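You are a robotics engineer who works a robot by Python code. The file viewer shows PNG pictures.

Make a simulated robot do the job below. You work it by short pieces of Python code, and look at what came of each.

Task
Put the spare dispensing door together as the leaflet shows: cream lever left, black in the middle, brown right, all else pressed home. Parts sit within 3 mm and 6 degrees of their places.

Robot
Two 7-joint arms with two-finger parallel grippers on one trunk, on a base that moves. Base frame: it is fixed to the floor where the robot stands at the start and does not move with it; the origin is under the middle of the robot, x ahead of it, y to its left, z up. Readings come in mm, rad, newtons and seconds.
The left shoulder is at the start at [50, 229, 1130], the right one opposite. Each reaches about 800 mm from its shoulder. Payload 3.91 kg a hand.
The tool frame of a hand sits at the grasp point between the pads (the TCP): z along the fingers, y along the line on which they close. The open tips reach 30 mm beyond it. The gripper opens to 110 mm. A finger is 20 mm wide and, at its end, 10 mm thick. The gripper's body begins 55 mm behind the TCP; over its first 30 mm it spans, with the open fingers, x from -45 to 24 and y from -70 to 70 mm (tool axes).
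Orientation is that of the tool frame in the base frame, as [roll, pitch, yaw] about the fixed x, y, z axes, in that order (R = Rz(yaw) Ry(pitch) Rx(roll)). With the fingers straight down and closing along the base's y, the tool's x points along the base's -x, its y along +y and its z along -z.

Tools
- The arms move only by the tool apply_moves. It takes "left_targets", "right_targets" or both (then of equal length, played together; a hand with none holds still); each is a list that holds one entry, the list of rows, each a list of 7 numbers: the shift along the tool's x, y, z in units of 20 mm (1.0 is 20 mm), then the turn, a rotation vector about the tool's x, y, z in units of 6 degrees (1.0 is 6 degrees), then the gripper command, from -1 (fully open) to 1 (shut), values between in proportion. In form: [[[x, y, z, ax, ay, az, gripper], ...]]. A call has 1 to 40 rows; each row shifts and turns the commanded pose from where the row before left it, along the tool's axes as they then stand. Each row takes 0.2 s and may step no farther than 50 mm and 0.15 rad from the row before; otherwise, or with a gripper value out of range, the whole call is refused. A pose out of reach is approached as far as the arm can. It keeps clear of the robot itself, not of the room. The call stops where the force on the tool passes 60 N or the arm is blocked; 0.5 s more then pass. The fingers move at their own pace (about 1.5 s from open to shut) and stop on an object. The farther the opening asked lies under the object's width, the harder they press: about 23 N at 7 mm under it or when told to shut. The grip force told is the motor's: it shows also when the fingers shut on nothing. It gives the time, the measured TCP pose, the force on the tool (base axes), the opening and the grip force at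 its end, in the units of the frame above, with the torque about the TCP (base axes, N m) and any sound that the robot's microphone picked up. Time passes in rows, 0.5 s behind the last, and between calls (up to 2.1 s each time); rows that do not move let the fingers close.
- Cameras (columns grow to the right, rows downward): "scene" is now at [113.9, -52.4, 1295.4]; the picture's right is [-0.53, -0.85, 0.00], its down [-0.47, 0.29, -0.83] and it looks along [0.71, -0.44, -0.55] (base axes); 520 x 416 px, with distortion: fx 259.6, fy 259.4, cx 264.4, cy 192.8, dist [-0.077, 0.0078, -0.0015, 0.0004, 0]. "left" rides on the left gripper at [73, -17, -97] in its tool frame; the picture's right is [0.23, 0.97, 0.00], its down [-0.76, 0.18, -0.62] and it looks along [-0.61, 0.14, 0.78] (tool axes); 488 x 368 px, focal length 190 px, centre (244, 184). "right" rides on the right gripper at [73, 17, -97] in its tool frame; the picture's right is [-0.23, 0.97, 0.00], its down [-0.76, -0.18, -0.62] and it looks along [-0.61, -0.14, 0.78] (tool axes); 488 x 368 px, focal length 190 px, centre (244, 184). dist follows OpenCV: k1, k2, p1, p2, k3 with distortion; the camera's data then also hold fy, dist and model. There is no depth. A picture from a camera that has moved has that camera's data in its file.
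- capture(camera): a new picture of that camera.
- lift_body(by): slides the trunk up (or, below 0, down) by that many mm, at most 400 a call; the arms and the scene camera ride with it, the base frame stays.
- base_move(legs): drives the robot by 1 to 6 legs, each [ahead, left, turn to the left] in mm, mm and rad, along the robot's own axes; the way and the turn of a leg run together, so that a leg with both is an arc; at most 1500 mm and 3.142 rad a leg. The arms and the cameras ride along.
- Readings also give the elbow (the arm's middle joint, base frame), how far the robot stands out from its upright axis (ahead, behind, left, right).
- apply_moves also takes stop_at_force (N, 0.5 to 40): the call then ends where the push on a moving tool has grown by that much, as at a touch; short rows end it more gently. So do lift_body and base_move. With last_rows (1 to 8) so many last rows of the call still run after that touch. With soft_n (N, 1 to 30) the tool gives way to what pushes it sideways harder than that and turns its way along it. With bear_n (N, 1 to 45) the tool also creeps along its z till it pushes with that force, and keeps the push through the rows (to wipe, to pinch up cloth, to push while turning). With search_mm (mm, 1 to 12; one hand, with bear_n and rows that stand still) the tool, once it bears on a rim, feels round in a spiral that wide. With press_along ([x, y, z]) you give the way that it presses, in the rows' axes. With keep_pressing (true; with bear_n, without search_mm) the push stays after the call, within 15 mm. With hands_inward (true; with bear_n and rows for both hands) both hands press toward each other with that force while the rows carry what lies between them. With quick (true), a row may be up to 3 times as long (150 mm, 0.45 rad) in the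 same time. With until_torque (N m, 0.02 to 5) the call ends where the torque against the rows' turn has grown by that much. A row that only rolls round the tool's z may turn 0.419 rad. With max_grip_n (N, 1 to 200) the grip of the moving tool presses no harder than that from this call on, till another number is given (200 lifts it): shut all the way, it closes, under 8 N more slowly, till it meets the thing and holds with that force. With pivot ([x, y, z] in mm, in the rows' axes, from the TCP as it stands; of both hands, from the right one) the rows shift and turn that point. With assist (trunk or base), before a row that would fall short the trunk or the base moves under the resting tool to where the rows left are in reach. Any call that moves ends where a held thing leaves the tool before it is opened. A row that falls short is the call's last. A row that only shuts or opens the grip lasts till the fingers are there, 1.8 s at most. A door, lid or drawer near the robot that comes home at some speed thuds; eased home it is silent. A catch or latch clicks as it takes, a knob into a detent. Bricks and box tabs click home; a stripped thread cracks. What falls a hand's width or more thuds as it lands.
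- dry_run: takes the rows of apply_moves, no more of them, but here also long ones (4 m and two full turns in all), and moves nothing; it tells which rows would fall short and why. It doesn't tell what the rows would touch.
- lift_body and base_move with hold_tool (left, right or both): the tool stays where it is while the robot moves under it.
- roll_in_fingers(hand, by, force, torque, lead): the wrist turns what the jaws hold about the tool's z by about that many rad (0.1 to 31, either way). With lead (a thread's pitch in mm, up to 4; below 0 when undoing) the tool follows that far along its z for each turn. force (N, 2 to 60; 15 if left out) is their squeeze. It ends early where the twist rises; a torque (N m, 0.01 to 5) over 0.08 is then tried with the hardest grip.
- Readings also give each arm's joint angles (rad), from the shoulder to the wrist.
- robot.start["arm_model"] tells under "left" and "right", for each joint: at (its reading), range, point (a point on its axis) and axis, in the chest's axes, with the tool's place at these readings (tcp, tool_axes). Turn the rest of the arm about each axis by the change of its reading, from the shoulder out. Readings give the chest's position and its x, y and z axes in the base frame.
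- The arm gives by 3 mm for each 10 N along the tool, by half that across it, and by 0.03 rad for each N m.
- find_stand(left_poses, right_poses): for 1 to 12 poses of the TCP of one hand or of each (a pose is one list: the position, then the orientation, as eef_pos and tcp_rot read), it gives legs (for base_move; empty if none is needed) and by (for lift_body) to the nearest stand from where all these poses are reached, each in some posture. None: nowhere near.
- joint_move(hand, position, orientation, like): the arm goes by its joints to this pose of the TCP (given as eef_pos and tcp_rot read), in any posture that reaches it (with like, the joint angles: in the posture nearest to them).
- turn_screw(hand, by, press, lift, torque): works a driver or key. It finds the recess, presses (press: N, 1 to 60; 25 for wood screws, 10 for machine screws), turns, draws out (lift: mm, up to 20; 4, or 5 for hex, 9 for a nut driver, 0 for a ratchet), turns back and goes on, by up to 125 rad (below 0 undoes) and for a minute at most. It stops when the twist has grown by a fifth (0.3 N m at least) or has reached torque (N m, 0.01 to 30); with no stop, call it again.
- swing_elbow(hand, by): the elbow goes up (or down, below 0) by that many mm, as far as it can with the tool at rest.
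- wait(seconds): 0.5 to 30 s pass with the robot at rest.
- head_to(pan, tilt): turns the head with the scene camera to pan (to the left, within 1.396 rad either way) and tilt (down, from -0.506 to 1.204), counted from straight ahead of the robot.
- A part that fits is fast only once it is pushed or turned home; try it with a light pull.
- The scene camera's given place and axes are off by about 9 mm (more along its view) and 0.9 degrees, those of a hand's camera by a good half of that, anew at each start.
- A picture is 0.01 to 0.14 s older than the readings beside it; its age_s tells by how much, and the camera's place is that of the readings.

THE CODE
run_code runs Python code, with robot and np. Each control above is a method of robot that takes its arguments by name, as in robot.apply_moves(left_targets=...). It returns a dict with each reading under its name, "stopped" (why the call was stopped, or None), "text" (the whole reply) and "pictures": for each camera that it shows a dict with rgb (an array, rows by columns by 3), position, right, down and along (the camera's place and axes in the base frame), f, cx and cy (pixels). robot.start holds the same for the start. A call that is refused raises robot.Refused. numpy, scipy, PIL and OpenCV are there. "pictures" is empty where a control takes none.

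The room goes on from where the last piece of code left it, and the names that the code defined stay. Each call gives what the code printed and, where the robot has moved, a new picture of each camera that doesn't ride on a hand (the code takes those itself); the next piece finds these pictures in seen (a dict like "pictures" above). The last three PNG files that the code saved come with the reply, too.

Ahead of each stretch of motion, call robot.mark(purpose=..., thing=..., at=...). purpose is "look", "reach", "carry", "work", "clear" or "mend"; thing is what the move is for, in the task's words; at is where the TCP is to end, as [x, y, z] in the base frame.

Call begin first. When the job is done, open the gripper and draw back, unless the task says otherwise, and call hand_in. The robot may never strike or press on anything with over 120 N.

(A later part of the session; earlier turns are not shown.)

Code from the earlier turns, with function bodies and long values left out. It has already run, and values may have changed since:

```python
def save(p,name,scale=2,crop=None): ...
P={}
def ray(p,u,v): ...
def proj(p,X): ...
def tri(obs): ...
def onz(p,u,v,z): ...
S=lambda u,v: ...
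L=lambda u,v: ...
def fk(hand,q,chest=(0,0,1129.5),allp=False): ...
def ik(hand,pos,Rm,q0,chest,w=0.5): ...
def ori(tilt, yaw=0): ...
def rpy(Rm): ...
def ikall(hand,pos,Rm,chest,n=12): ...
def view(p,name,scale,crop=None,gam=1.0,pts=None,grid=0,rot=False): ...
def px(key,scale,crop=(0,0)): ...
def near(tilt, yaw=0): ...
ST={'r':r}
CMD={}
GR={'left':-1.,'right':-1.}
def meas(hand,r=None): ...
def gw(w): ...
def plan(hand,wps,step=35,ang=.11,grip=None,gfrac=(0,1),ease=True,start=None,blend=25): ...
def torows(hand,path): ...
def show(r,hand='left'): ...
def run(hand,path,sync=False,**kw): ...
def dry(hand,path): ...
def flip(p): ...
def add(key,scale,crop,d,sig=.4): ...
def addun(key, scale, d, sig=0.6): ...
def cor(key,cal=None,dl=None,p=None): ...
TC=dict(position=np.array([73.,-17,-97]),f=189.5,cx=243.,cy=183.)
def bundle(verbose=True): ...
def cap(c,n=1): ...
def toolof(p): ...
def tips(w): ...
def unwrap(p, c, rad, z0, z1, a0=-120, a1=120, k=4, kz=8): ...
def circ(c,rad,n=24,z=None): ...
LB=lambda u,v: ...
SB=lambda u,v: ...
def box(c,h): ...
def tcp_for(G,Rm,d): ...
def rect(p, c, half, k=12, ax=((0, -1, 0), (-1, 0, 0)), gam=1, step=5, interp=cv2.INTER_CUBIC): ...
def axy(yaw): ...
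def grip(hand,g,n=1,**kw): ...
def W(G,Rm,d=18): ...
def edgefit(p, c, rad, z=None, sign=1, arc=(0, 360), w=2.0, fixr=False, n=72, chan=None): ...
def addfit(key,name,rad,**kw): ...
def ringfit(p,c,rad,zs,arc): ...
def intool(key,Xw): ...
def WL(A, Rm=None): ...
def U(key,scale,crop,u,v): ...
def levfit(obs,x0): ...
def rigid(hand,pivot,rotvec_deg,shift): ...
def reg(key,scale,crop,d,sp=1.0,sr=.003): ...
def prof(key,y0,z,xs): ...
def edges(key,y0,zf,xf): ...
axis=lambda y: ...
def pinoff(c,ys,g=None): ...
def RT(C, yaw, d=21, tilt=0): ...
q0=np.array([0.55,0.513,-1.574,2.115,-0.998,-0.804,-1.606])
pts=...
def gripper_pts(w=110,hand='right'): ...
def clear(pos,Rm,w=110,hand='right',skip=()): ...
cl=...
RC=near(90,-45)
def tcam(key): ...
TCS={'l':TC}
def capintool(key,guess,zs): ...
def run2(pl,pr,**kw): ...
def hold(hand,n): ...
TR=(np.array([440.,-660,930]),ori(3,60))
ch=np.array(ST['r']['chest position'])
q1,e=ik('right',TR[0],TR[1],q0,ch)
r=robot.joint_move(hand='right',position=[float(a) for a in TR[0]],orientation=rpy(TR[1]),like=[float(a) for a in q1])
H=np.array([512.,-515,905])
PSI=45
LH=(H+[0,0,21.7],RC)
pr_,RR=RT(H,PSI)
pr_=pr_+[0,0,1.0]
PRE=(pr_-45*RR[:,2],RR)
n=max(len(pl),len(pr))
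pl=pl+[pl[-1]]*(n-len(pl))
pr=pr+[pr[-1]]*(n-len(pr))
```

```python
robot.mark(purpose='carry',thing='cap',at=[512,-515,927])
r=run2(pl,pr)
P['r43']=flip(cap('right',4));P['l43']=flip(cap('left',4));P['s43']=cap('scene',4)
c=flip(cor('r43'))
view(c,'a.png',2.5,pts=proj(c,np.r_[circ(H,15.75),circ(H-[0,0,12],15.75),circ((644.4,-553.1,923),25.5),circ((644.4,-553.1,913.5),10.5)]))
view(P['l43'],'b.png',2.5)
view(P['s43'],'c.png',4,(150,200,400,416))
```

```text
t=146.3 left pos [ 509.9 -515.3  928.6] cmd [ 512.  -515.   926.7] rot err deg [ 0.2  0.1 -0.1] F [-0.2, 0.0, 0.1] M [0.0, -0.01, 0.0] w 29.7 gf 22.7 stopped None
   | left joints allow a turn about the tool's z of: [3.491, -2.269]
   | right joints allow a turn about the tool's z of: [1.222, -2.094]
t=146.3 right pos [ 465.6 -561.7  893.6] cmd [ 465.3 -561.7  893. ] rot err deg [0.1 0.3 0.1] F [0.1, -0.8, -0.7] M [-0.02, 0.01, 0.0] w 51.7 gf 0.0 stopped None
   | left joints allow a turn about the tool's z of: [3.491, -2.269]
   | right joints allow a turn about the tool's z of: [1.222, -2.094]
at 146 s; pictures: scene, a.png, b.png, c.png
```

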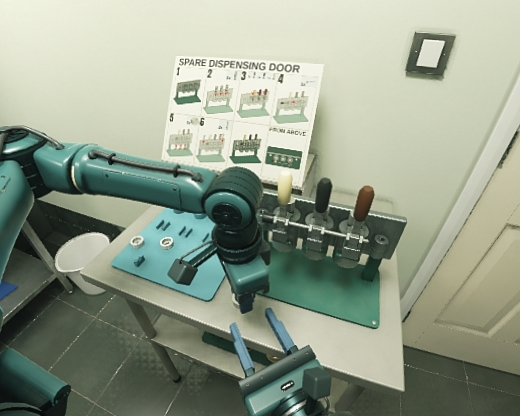

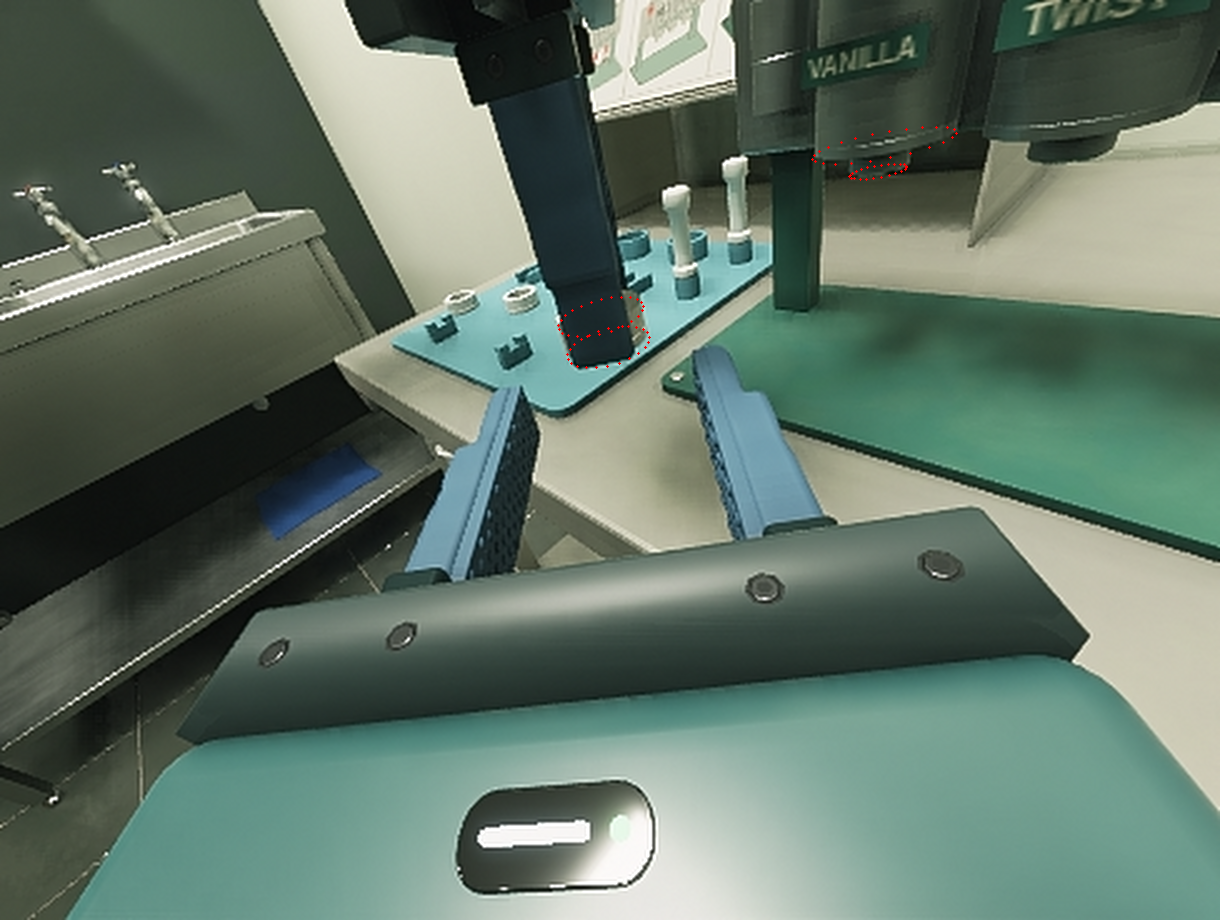

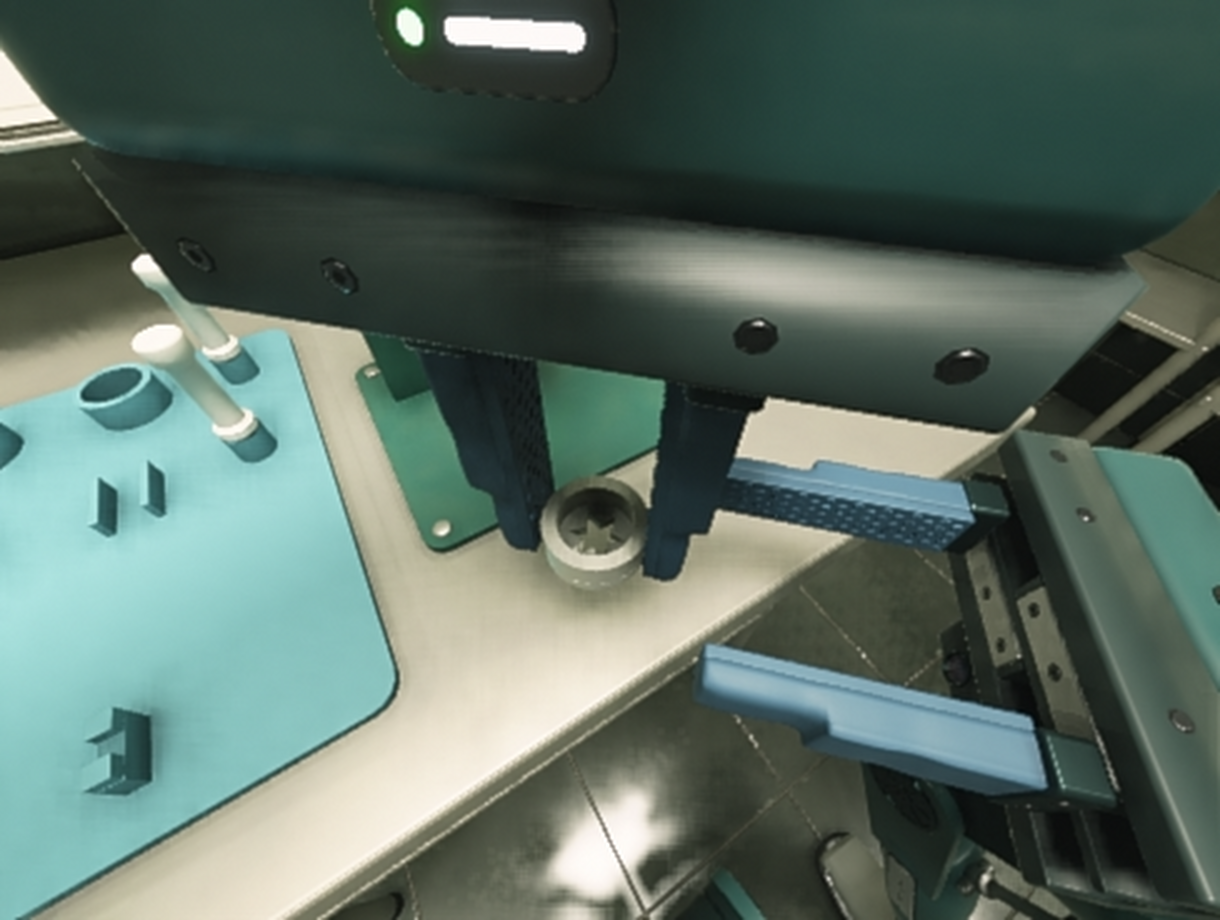

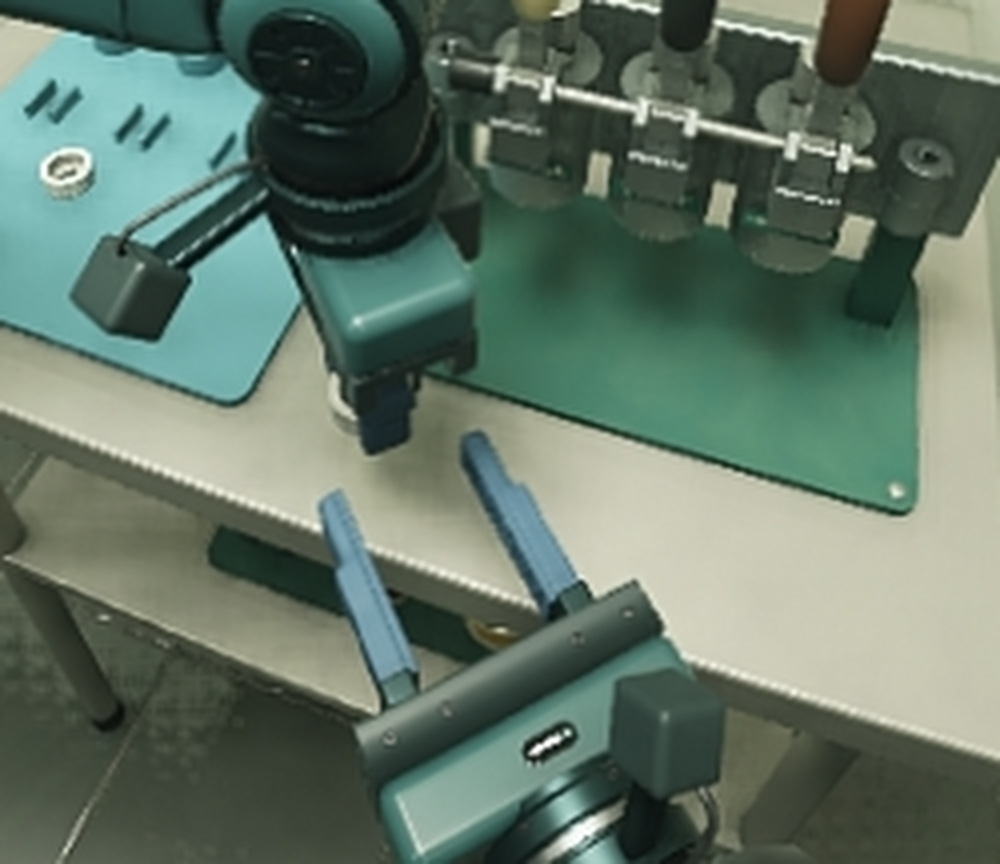

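```python
TRn=dict(position=np.array([72.8,16.9,-97.2]),right=np.array([.226,-.974,0.]),down=np.array([.762,.177,.623]),along=np.array([-.607,-.141,.782]))
TCS['r']=TRn
# check nominal right mount against readings
for k in ('r42','r43'):
    p=P[k];tp,tR=p['tool'];print(k,(tR.T@(p['position']-tp)).round(1),(tR.T@p['right']).round(3),(tR.T@p['down']).round(3),(tR.T@p['along']).round(3))
def finger_edges(w,x=10):
    pts=[]
    for sy in (-1,1):
        for z in np.arange(-50,31,4): pts+=[(x,sy*w/2,z),(-x,sy*w/2,z)]
        for xx in np.linspace(-x,x,6): pts.append((xx,sy*w/2,30))
        for t in np.linspace(0,10,5): pts.append((x,sy*(w/2+t),30))
        for z in np.arange(10,31,4): pts.append((x,sy*(w/2+10),z))
    return np.array(pts,float)
pL,RL=meas('left');pR,RRm=meas('right')
Fw=pR+finger_edges(51.7)@RRm.T;Fl=(Fw-pL)@RL
cl=tcam('l43');view(cl,'a.png',6,(200,170,420,330),pts=proj(cl,np.r_[Fl,circ((0.2,0.2,21.8),15.5)]),gam=.8)
cr=flip(tcam('r43'));Cw=pL+RL@np.array([.2,.2,21.8]);print('cap in right tool',RRm.T@(Cw-pR))
Wl=pL+np.array([(x,y,z) for x in (-10,10) for y in (-24.85,) for z in np.arange(10,31,4)])@RL.T
Wl2=pL+np.array([(x,y,z) for x in (-10,10) for y in (24.85,) for z in np.arange(10,31,4)])@RL.T
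pts=np.r_[finger_edges(51.7),(np.r_[circ(Cw,15.75),circ(Cw-[0,0,12],15.75),Wl,Wl2]-pR)@RRm]
view(cr,'b.png',7,(160,90,335,240),pts=proj(cr,pts),gam=.7)
```

```text
Traceback (most recent call last):
  File "code94", line 5, in <module>
    p=P[k];tp,tR=p['tool'];print(k,(tR.T@(p['position']-tp)).round(1),(tR.T@p['right']).round(3),(tR.T@p['down']).round(3),(tR.T@p['along']).round(3))
                 ~^^^^^^^^
KeyError: 'tool'
at 146 s; pictures: none, as the robot has not moved
```

```python
p=P['r43'];tp,tR=meas('right');print((tR.T@(p['position']-tp)).round(1),(tR.T@p['right']).round(3),(tR.T@p['down']).round(3),(tR.T@p['along']).round(3))
def finger_edges(w,x=10):
    pts=[]
    for sy in (-1,1):
        for z in np.arange(-50,31,4): pts+=[(x,sy*w/2,z),(-x,sy*w/2,z)]
        for xx in np.linspace(-x,x,6): pts.append((xx,sy*w/2,30))
        for t in np.linspace(0,10,5): pts.append((x,sy*(w/2+t),30))
        for z in np.arange(10,31,4): pts.append((x,sy*(w/2+10),z))
    return np.array(pts,float)
pL,RL=meas('left');pR,RRm=meas('right')
Fw=pR+finger_edges(51.7)@RRm.T;Fl=(Fw-pL)@RL
cl=tcam('l43');view(cl,'a.png',6,(200,170,420,330),pts=proj(cl,np.r_[Fl,circ((0.2,0.2,21.8),15.5)]),gam=.8)
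cr=flip(tcam('r43'));Cw=pL+RL@np.array([.2,.2,21.8]);print('cap in right tool',RRm.T@(Cw-pR))
Wl=pL+np.array([(x,y,z) for x in (-10,10) for y in (-24.85,) for z in np.arange(10,31,4)])@RL.T
Wl2=pL+np.array([(x,y,z) for x in (-10,10) for y in (24.85,) for z in np.arange(10,31,4)])@RL.T
pts=np.r_[finger_edges(51.7),(np.r_[circ(Cw,15.75),circ(Cw-[0,0,12],15.75),Wl,Wl2]-pR)@RRm]
view(cr,'b.png',7,(160,90,335,240),pts=proj(cr,pts),gam=.7)
```

```text
[ 71.9  17.3 -96.2] [ 0.227 -0.974 -0.001] [0.762 0.177 0.623] [-0.606 -0.142  0.782]
cap in right tool [13.34  -1.679 64.343]
at 146 s; pictures: a.png, b.png
```

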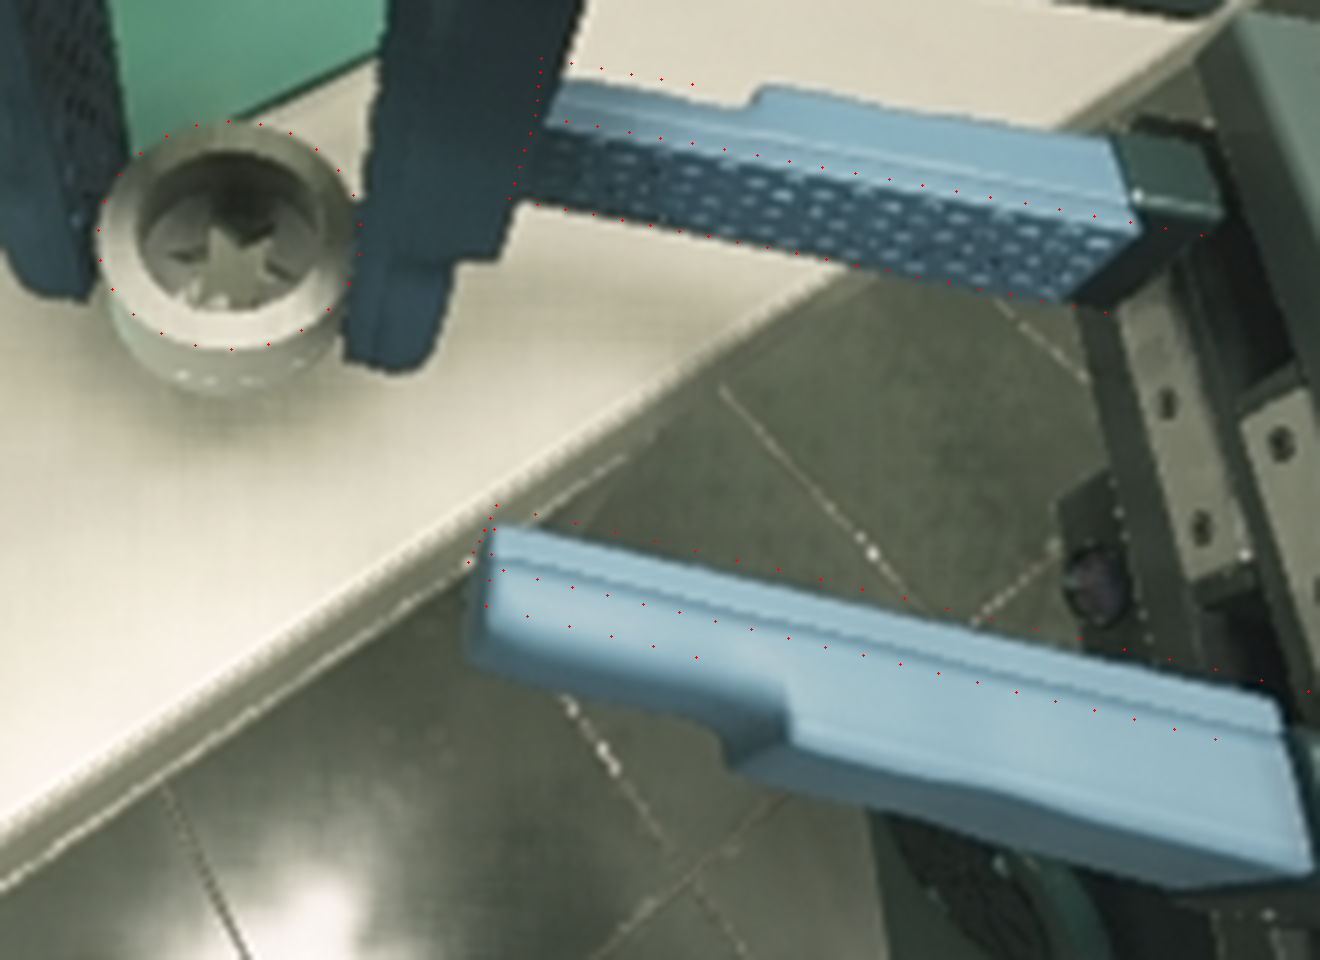

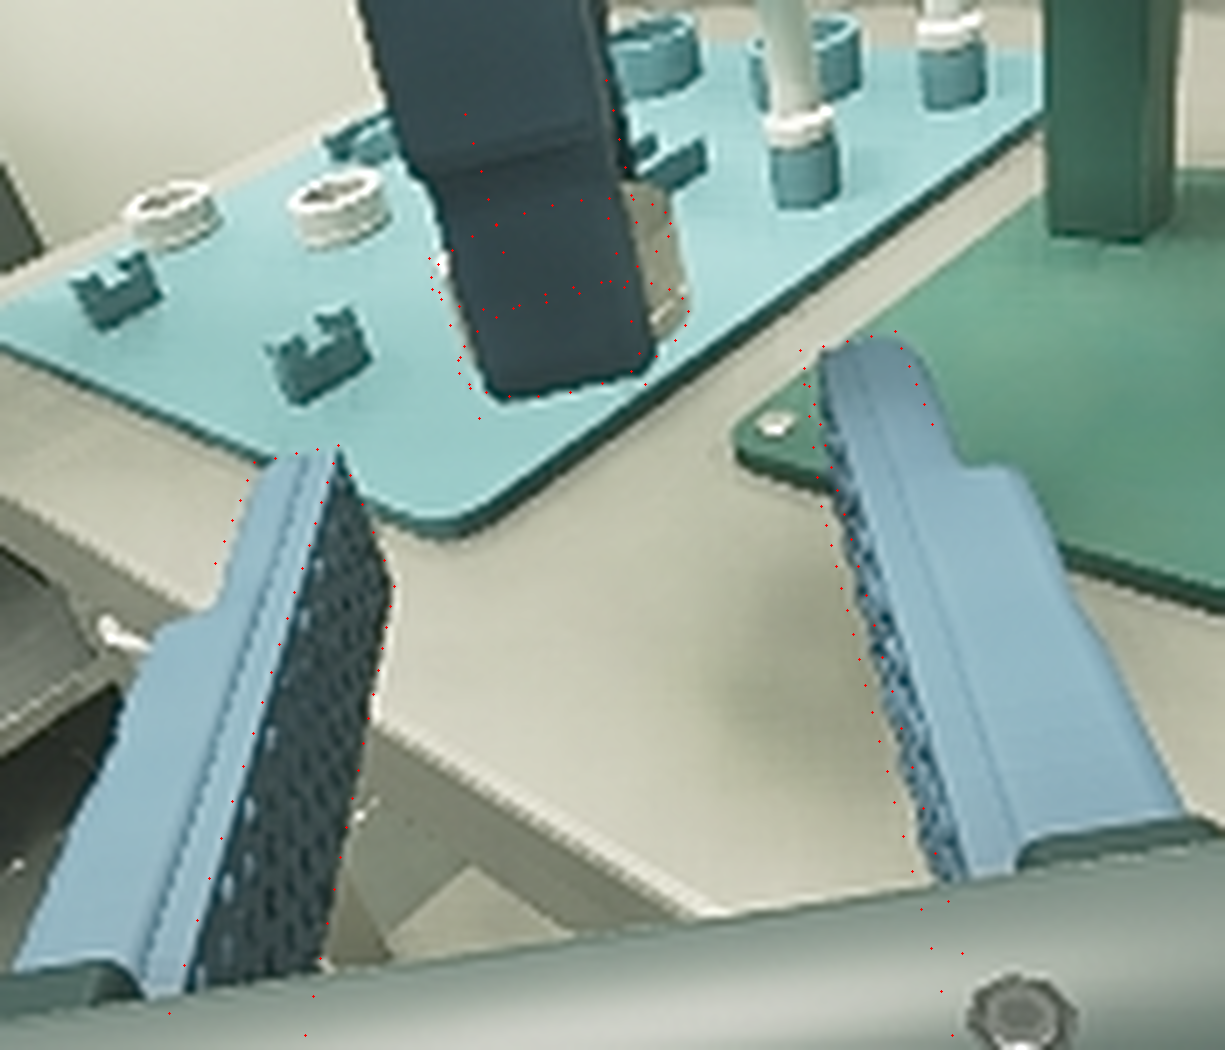

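```python
p0,R0=CMD['right']
RH=(p0+R0@np.array([1.8,-1.3,43.3]),R0)
robot.mark(purpose='reach',thing='cap',at=[float(a) for a in RH[0].round()])
r=run('right',plan('right',[RH],step=18,grip=gw(42),gfrac=(.3,1)))
P['r44']=flip(cap('right',4));P['l44']=flip(cap('left',4))
def overlay(kl,kr,w,capL=(.2,.2,21.8),dz=0):
    pL,RL=meas('left');pR,RRm=meas('right')
    Fw=pR+finger_edges(w)@RRm.T;Fl=(Fw-pL)@RL
    cl=tcam(kl);view(cl,'a.png',8,(190,160,340,280),pts=proj(cl,np.r_[Fl,circ(capL,15.5)]),gam=.8)
    cr=flip(tcam(kr));Cw=pL+RL@np.array(capL);print('cap in right tool',RRm.T@(Cw-pR))
    Wl=pL+np.array([(x,y,z) for x in (-10,10) for y in (-24.85,) for z in np.arange(10,31,4)])@RL.T
    pts=np.r_[finger_edges(w),(np.r_[circ(Cw,15.75),circ(Cw-[0,0,12],15.75),Wl]-pR)@RRm]
    view(cr,'b.png',8,(170,110,320,230),pts=proj(cr,pts),gam=.7)
overlay('l44','r44',r['right_gripper_width'])
```

```text
t=147.6 right pos [ 495.1 -530.1  894.1] cmd [ 495.  -530.1  894.8] rot err deg [0.2 0.2 0.2] F [0.0, -0.5, 0.7] M [0.02, -0.02, -0.02] w 41.6 gf 0.1 stopped None
   | right joints allow a turn about the tool's z of: [1.396, -2.269]
cap in right tool [12.798 -0.199 21.662]
at 148 s; pictures: scene, a.png, b.png
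```

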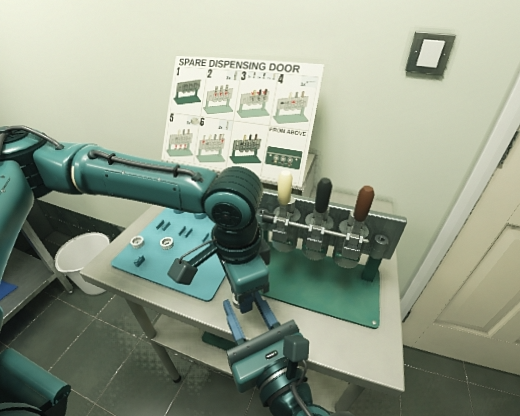

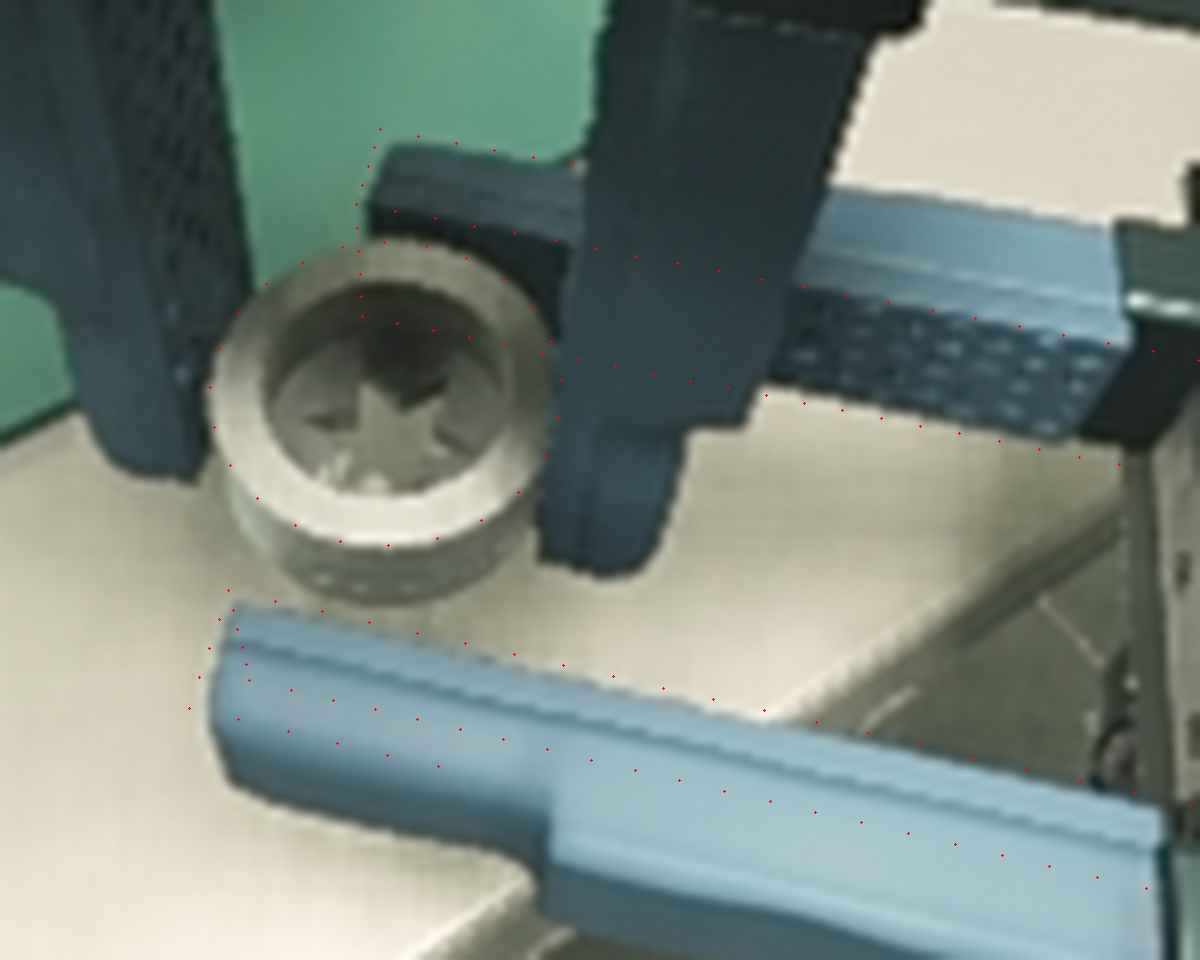

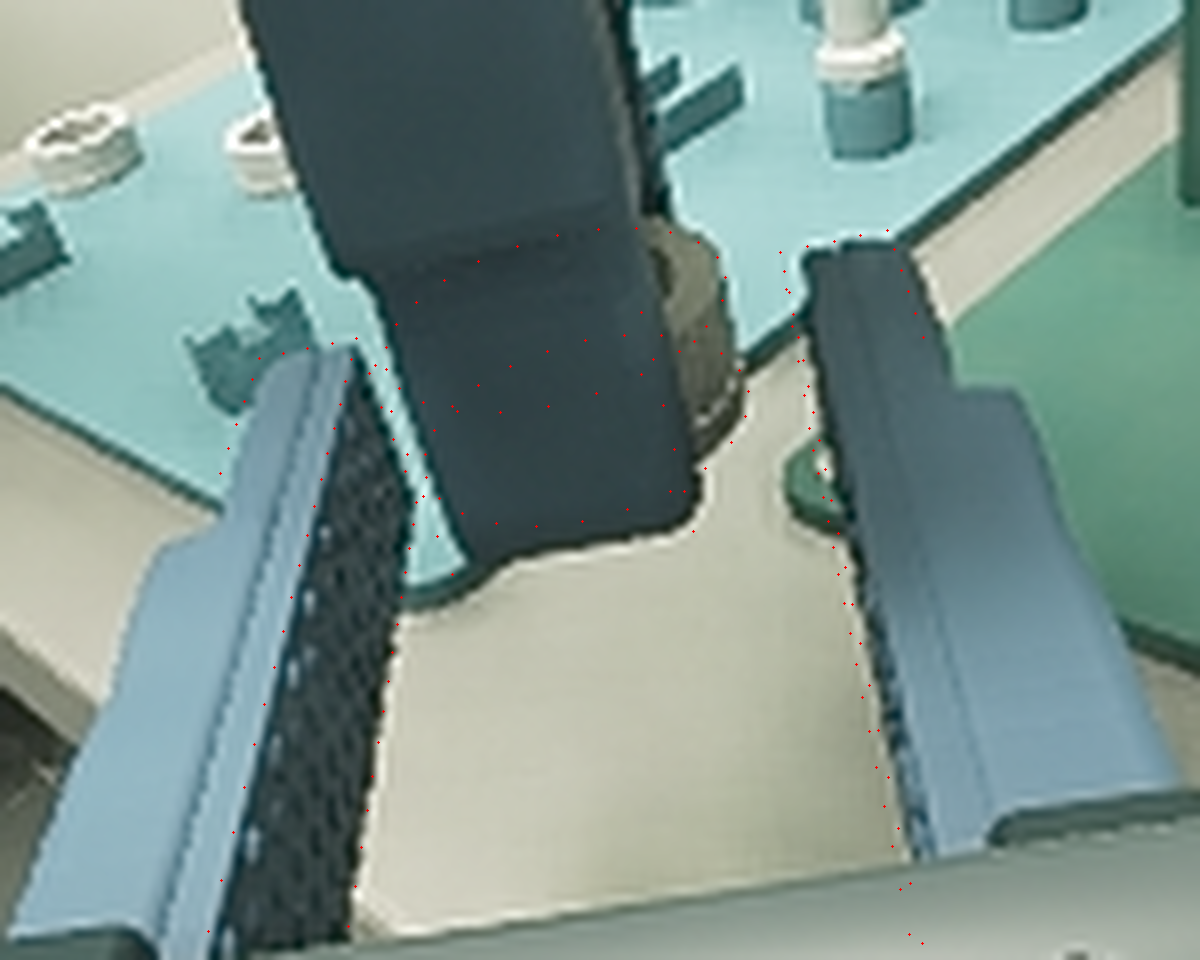

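```python
p0,R0=CMD['right']
r=run('right',[(p0+[0,0,.7],R0,1)]);show(r,'left')
P['l45']=flip(cap('left',4));P['r45']=flip(cap('right',4));overlay('l45','r45',r['right_gripper_width']+1)
```

```text
t=148.4 right pos [ 495.2 -529.5  894.2] cmd [ 495.  -530.1  895.5] rot err deg [0.1 0.2 0.1] F [-1.0, 0.5, -0.4] M [0.02, 0.04, 0.03] w 30.2 gf 22.6 stopped None
   | right joints allow a turn about the tool's z of: [1.396, -2.269]
t=148.4 left pos [ 510.4 -515.2  929. ] cmd [ 512.  -515.   926.7] rot err deg [ 0.1  0.  -0.1] F [1.2, -0.5, 0.0] M [0.0, -0.03, -0.03] w 29.7 gf 23.3 stopped None
   | right joints allow a turn about the tool's z of: [1.396, -2.269]
cap in right tool [13.012  0.391 21.088]
at 148 s; pictures: scene, a.png, b.png
```

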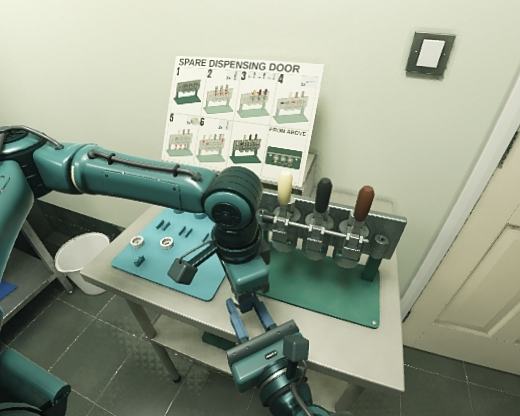

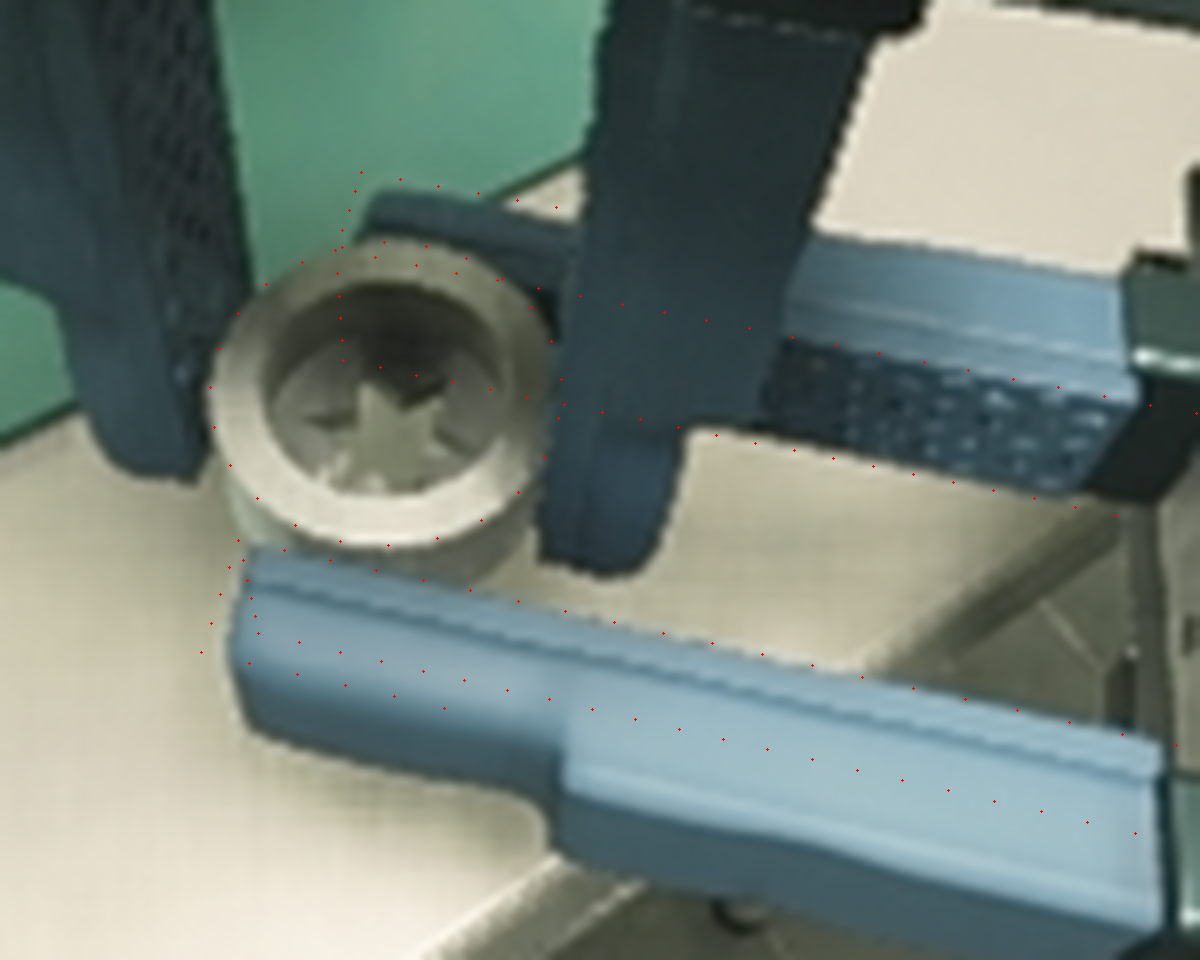

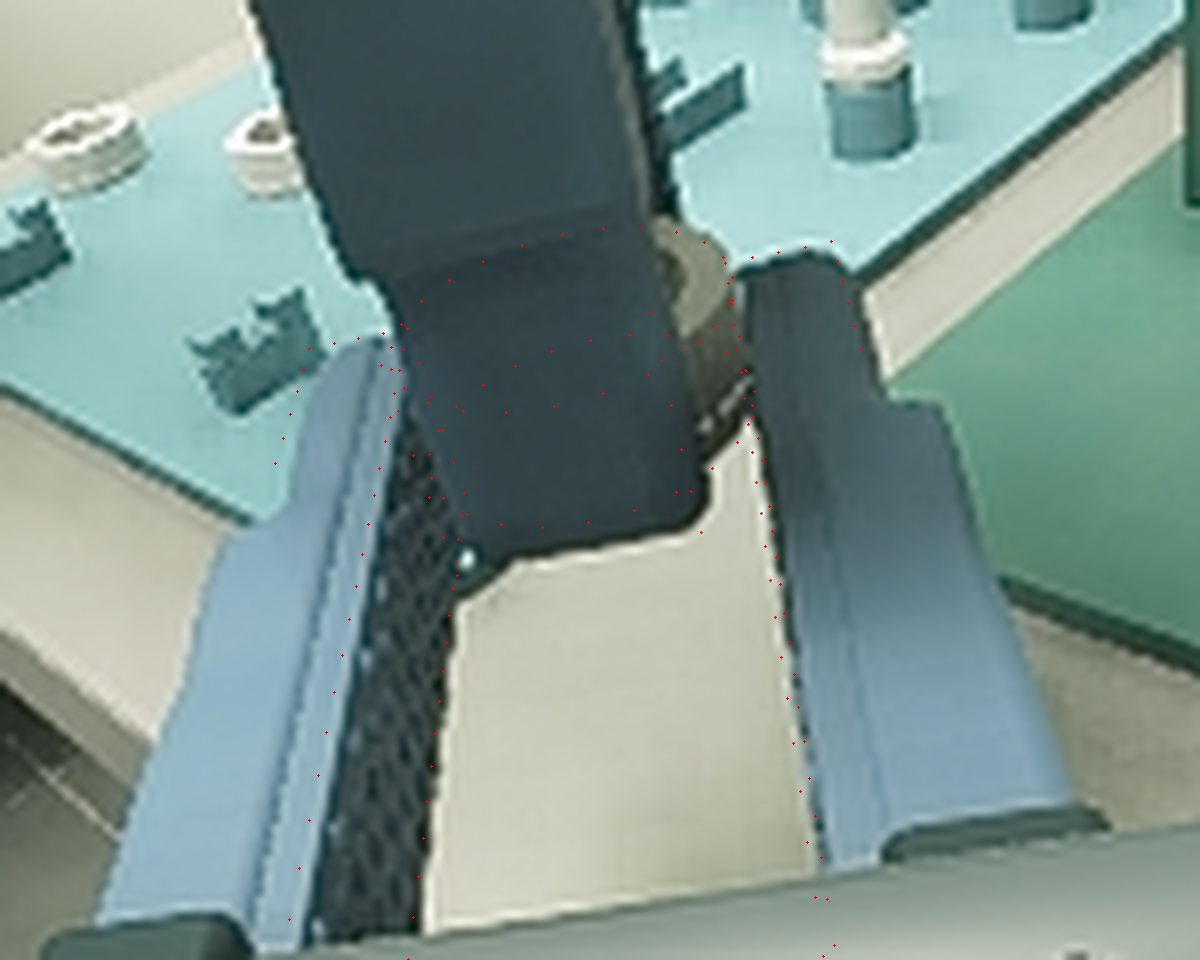

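```python
SP={'L':np.array([644.4,-553.1]),'M':np.array([644.1,-612.8]),'R':np.array([643.8,-672.6])};HD={'L':18,'M':15,'R':12}
RHfix=CMD['right']
robot.mark(purpose='clear',thing='cap',at=[628,-262,905])
r=grip('left',gw(44));show(r,'right')
pl=plan('left',[CMD['left'][0]+[0,0,32],np.array([540,-440,960.]),np.r_[628.3,-261.5,905.]],step=35)
T=RT(np.r_[SP['L'],904.],HD['L'])
pr=hold('right',3)+plan('right',[(T[0]-40*T[1][:,2],T[1]),T],step=18,ang=.08,blend=15)
print(len(pl),len(pr),min(clear(q,Q,44,'left') for q,Q,g in pl),[clear(q,Q,30,'right') for q,Q,g in pr])
def handgap(a,b,wa=44,wb=30):
    A=a[0]+gripper_pts(wa,'left')@a[1].T;B=b[0]+gripper_pts(wb,'right')@b[1].T
    return round(float(np.linalg.norm(A[:,None]-B[None],axis=2).min()))
n=max(len(pl),len(pr));pl=pl+[pl[-1]]*(n-len(pl));pr=pr+[pr[-1]]*(n-len(pr))
print([handgap(a,b) for a,b in zip(pl,pr)]);print([a[0].round() for a in pl[:6]])
print(robot.dry_run(left_targets=[torows('left',pl)],right_targets=[torows('right',pr)])['text'])
P['r46']=flip(cap('right',4));P['l46']=flip(cap('left',4));overlay('l46','r46',31)
```

```text
t=149.0 left pos [ 510.2 -515.   928.9] cmd [ 512.  -515.   926.7] rot err deg [0.2 0.1 0. ] F [-0.3, -0.2, 0.5] M [0.01, -0.01, 0.04] w 43.8 gf 0.1 stopped None
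   | left joints allow a turn about the tool's z of: [3.491, -2.269]
t=149.0 right pos [ 495.3 -529.7  894.2] cmd [ 495.  -530.1  895.5] rot err deg [0.2 0.2 0.2] F [0.0, 0.9, 0.6] M [-0.03, -0.01, -0.01] w 29.8 gf 22.1 stopped None
   | left joints allow a turn about the tool's z of: [3.491, -2.269]
12 14 (22.7, 'ledges') [(31.5, 'table'), (31.5, 'table'), (31.5, 'table'), (31.2, 'table'), (30.7, 'table'), (30.0, 'table'), (29.3, 'table'), (28.7, 'table'), (25.4, 'barrels'), (21.7, 'barrels'), (22.0, 'barrels'), (22.0, 'plate'), (22.0, 'plate'), (22.0, 'plate')]
[11, 19, 24, 31, 52, 81, 110, 127, 151, 178, 194, 193, 186, 183]
[array([ 512., -515.,  939.]), array([ 515., -506.,  954.]), array([ 525., -481.,  959.]), array([ 536., -451.,  959.]), array([ 548., -424.,  955.]), array([ 562., -396.,  947.])]
every row is in reach
cap in right tool [12.902 -0.106 21.164]
at 149 s; pictures: scene, a.png, b.png
```

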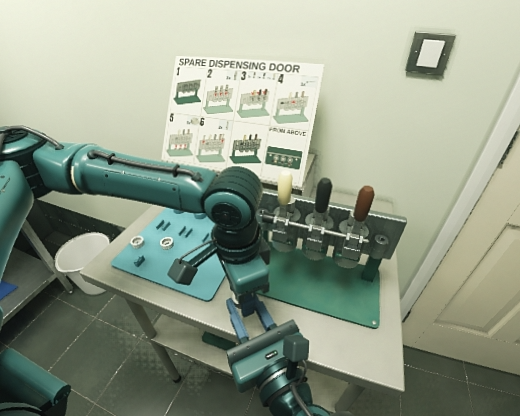

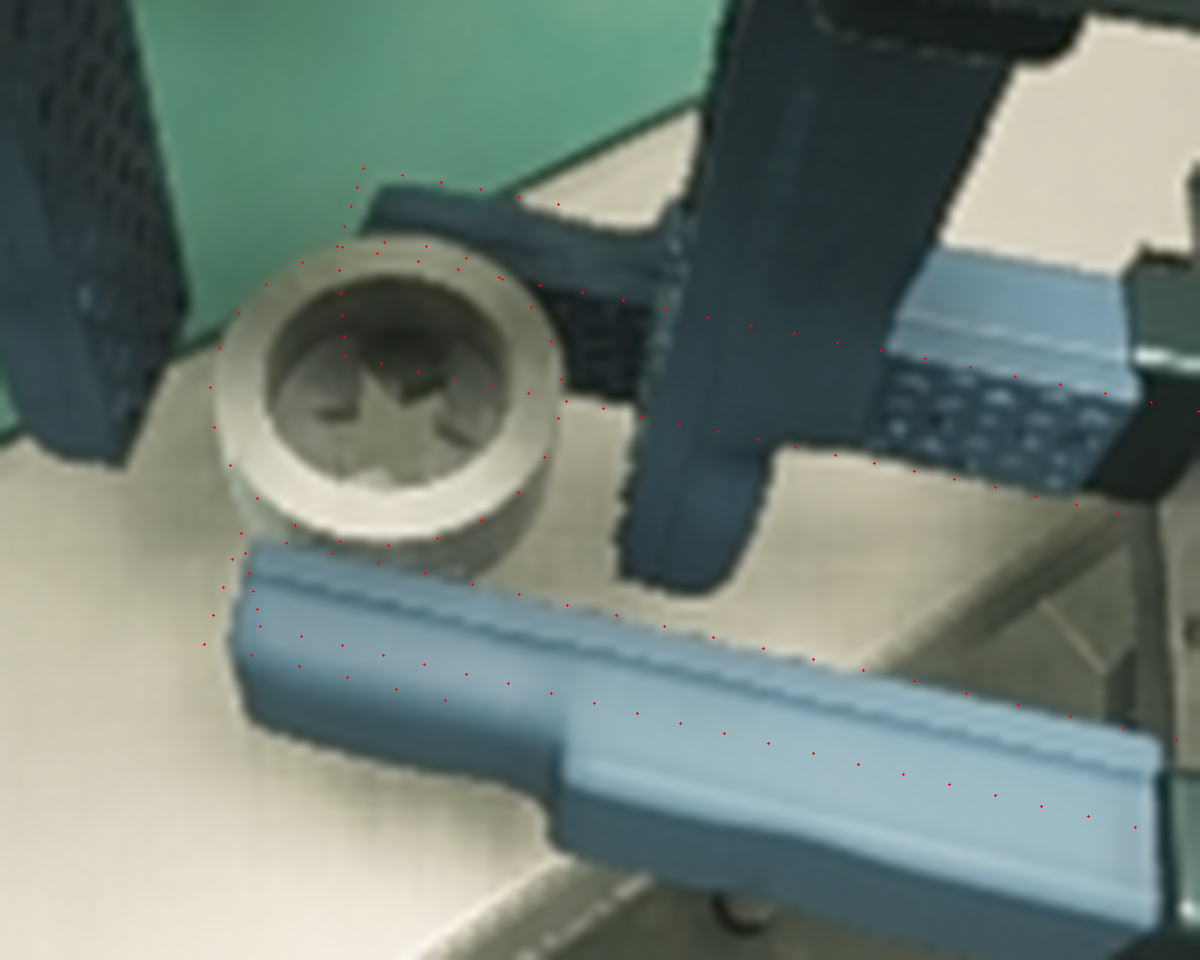

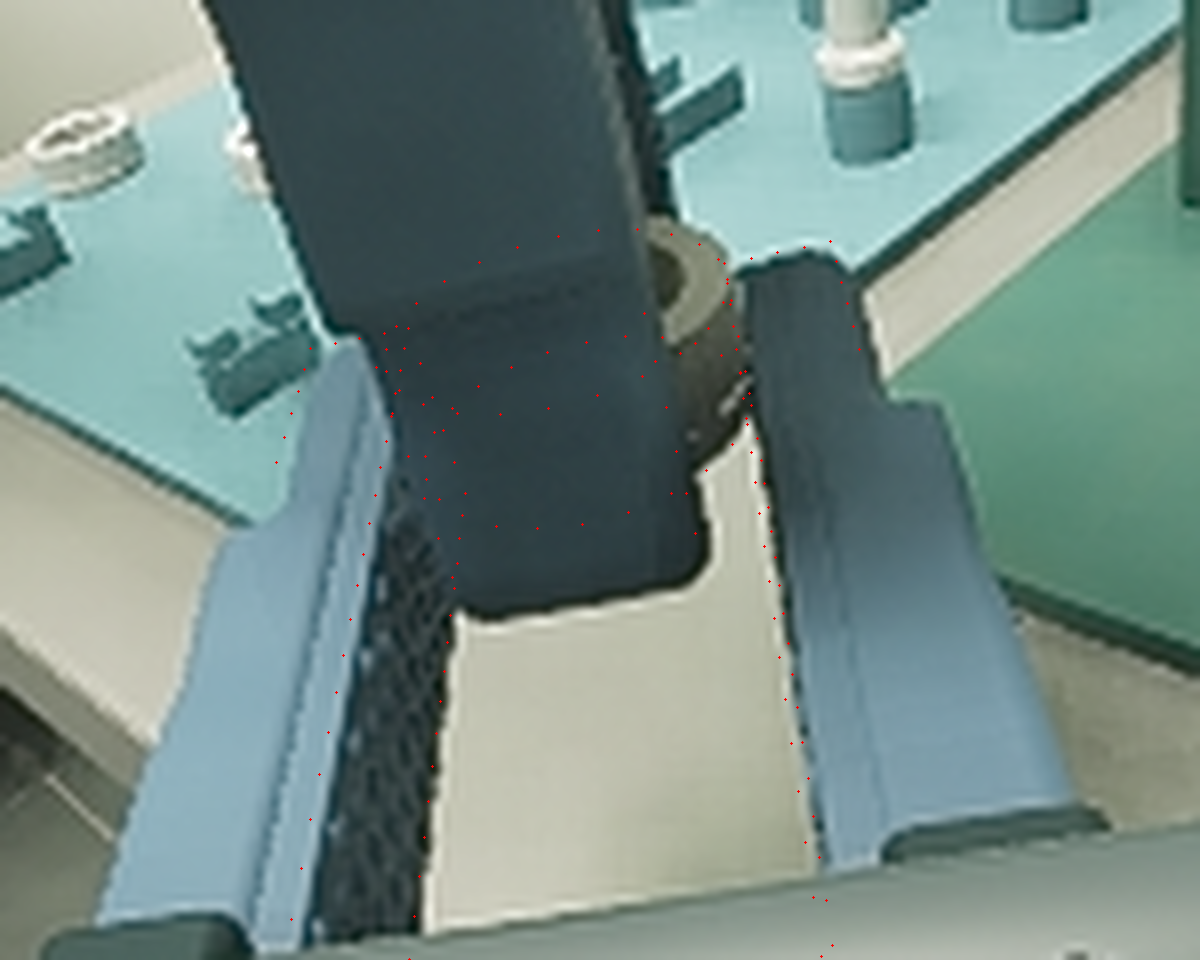

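```python
robot.mark(purpose='carry',thing='cap',at=[float(a) for a in T[0].round()])
r=run2(pl,pr)
P['r47']=flip(cap('right',4));P['l47']=flip(cap('left',4));P['s47']=cap('scene',4)
c=flip(cor('r47'));pR,RRm=meas('right')
Cw=pR+RRm@np.array([13.3,0,21.2]);print(Cw)
pts=np.r_[circ(Cw,15.6),circ(Cw,11),circ(np.r_[SP['L'],923],25.5),circ(np.r_[SP['L'],913.5],10.5),circ(np.r_[SP['M'],923],25.5),circ(np.r_[SP['M'],913.5],10.5)]
view(c,'a.png',2.5,pts=proj(c,pts));view(c,'b.png',9,(175,90,305,210),pts=proj(c,pts),gam=.7);view(c,'c.png',9,(175,90,305,210),gam=.7)
```

```text
t=152.3 left pos [ 626.1 -258.8  906.6] cmd [ 628.3 -261.5  905. ] rot err deg [0.2 0.1 0. ] F [0.6, -0.6, 0.3] M [-0.02, -0.01, -0.03] w 43.8 gf 0.0 stopped None
   | left joints allow a turn about the tool's z of: [2.618, -3.316]
   | right joints allow a turn about the tool's z of: [1.745, -2.443]
t=152.3 right pos [ 624.6 -557.8  890.6] cmd [ 624.4 -559.6  891. ] rot err deg [-0.   0.1  0.3] F [0.2, -0.4, 0.8] M [-0.02, -0.02, 0.01] w 29.8 gf 22.8 stopped None
   | left joints allow a turn about the tool's z of: [2.618, -3.316]
   | right joints allow a turn about the tool's z of: [1.745, -2.443]
[ 644.749 -551.133  903.862]
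at 152 s; pictures: scene, a.png, b.png, c.png
```

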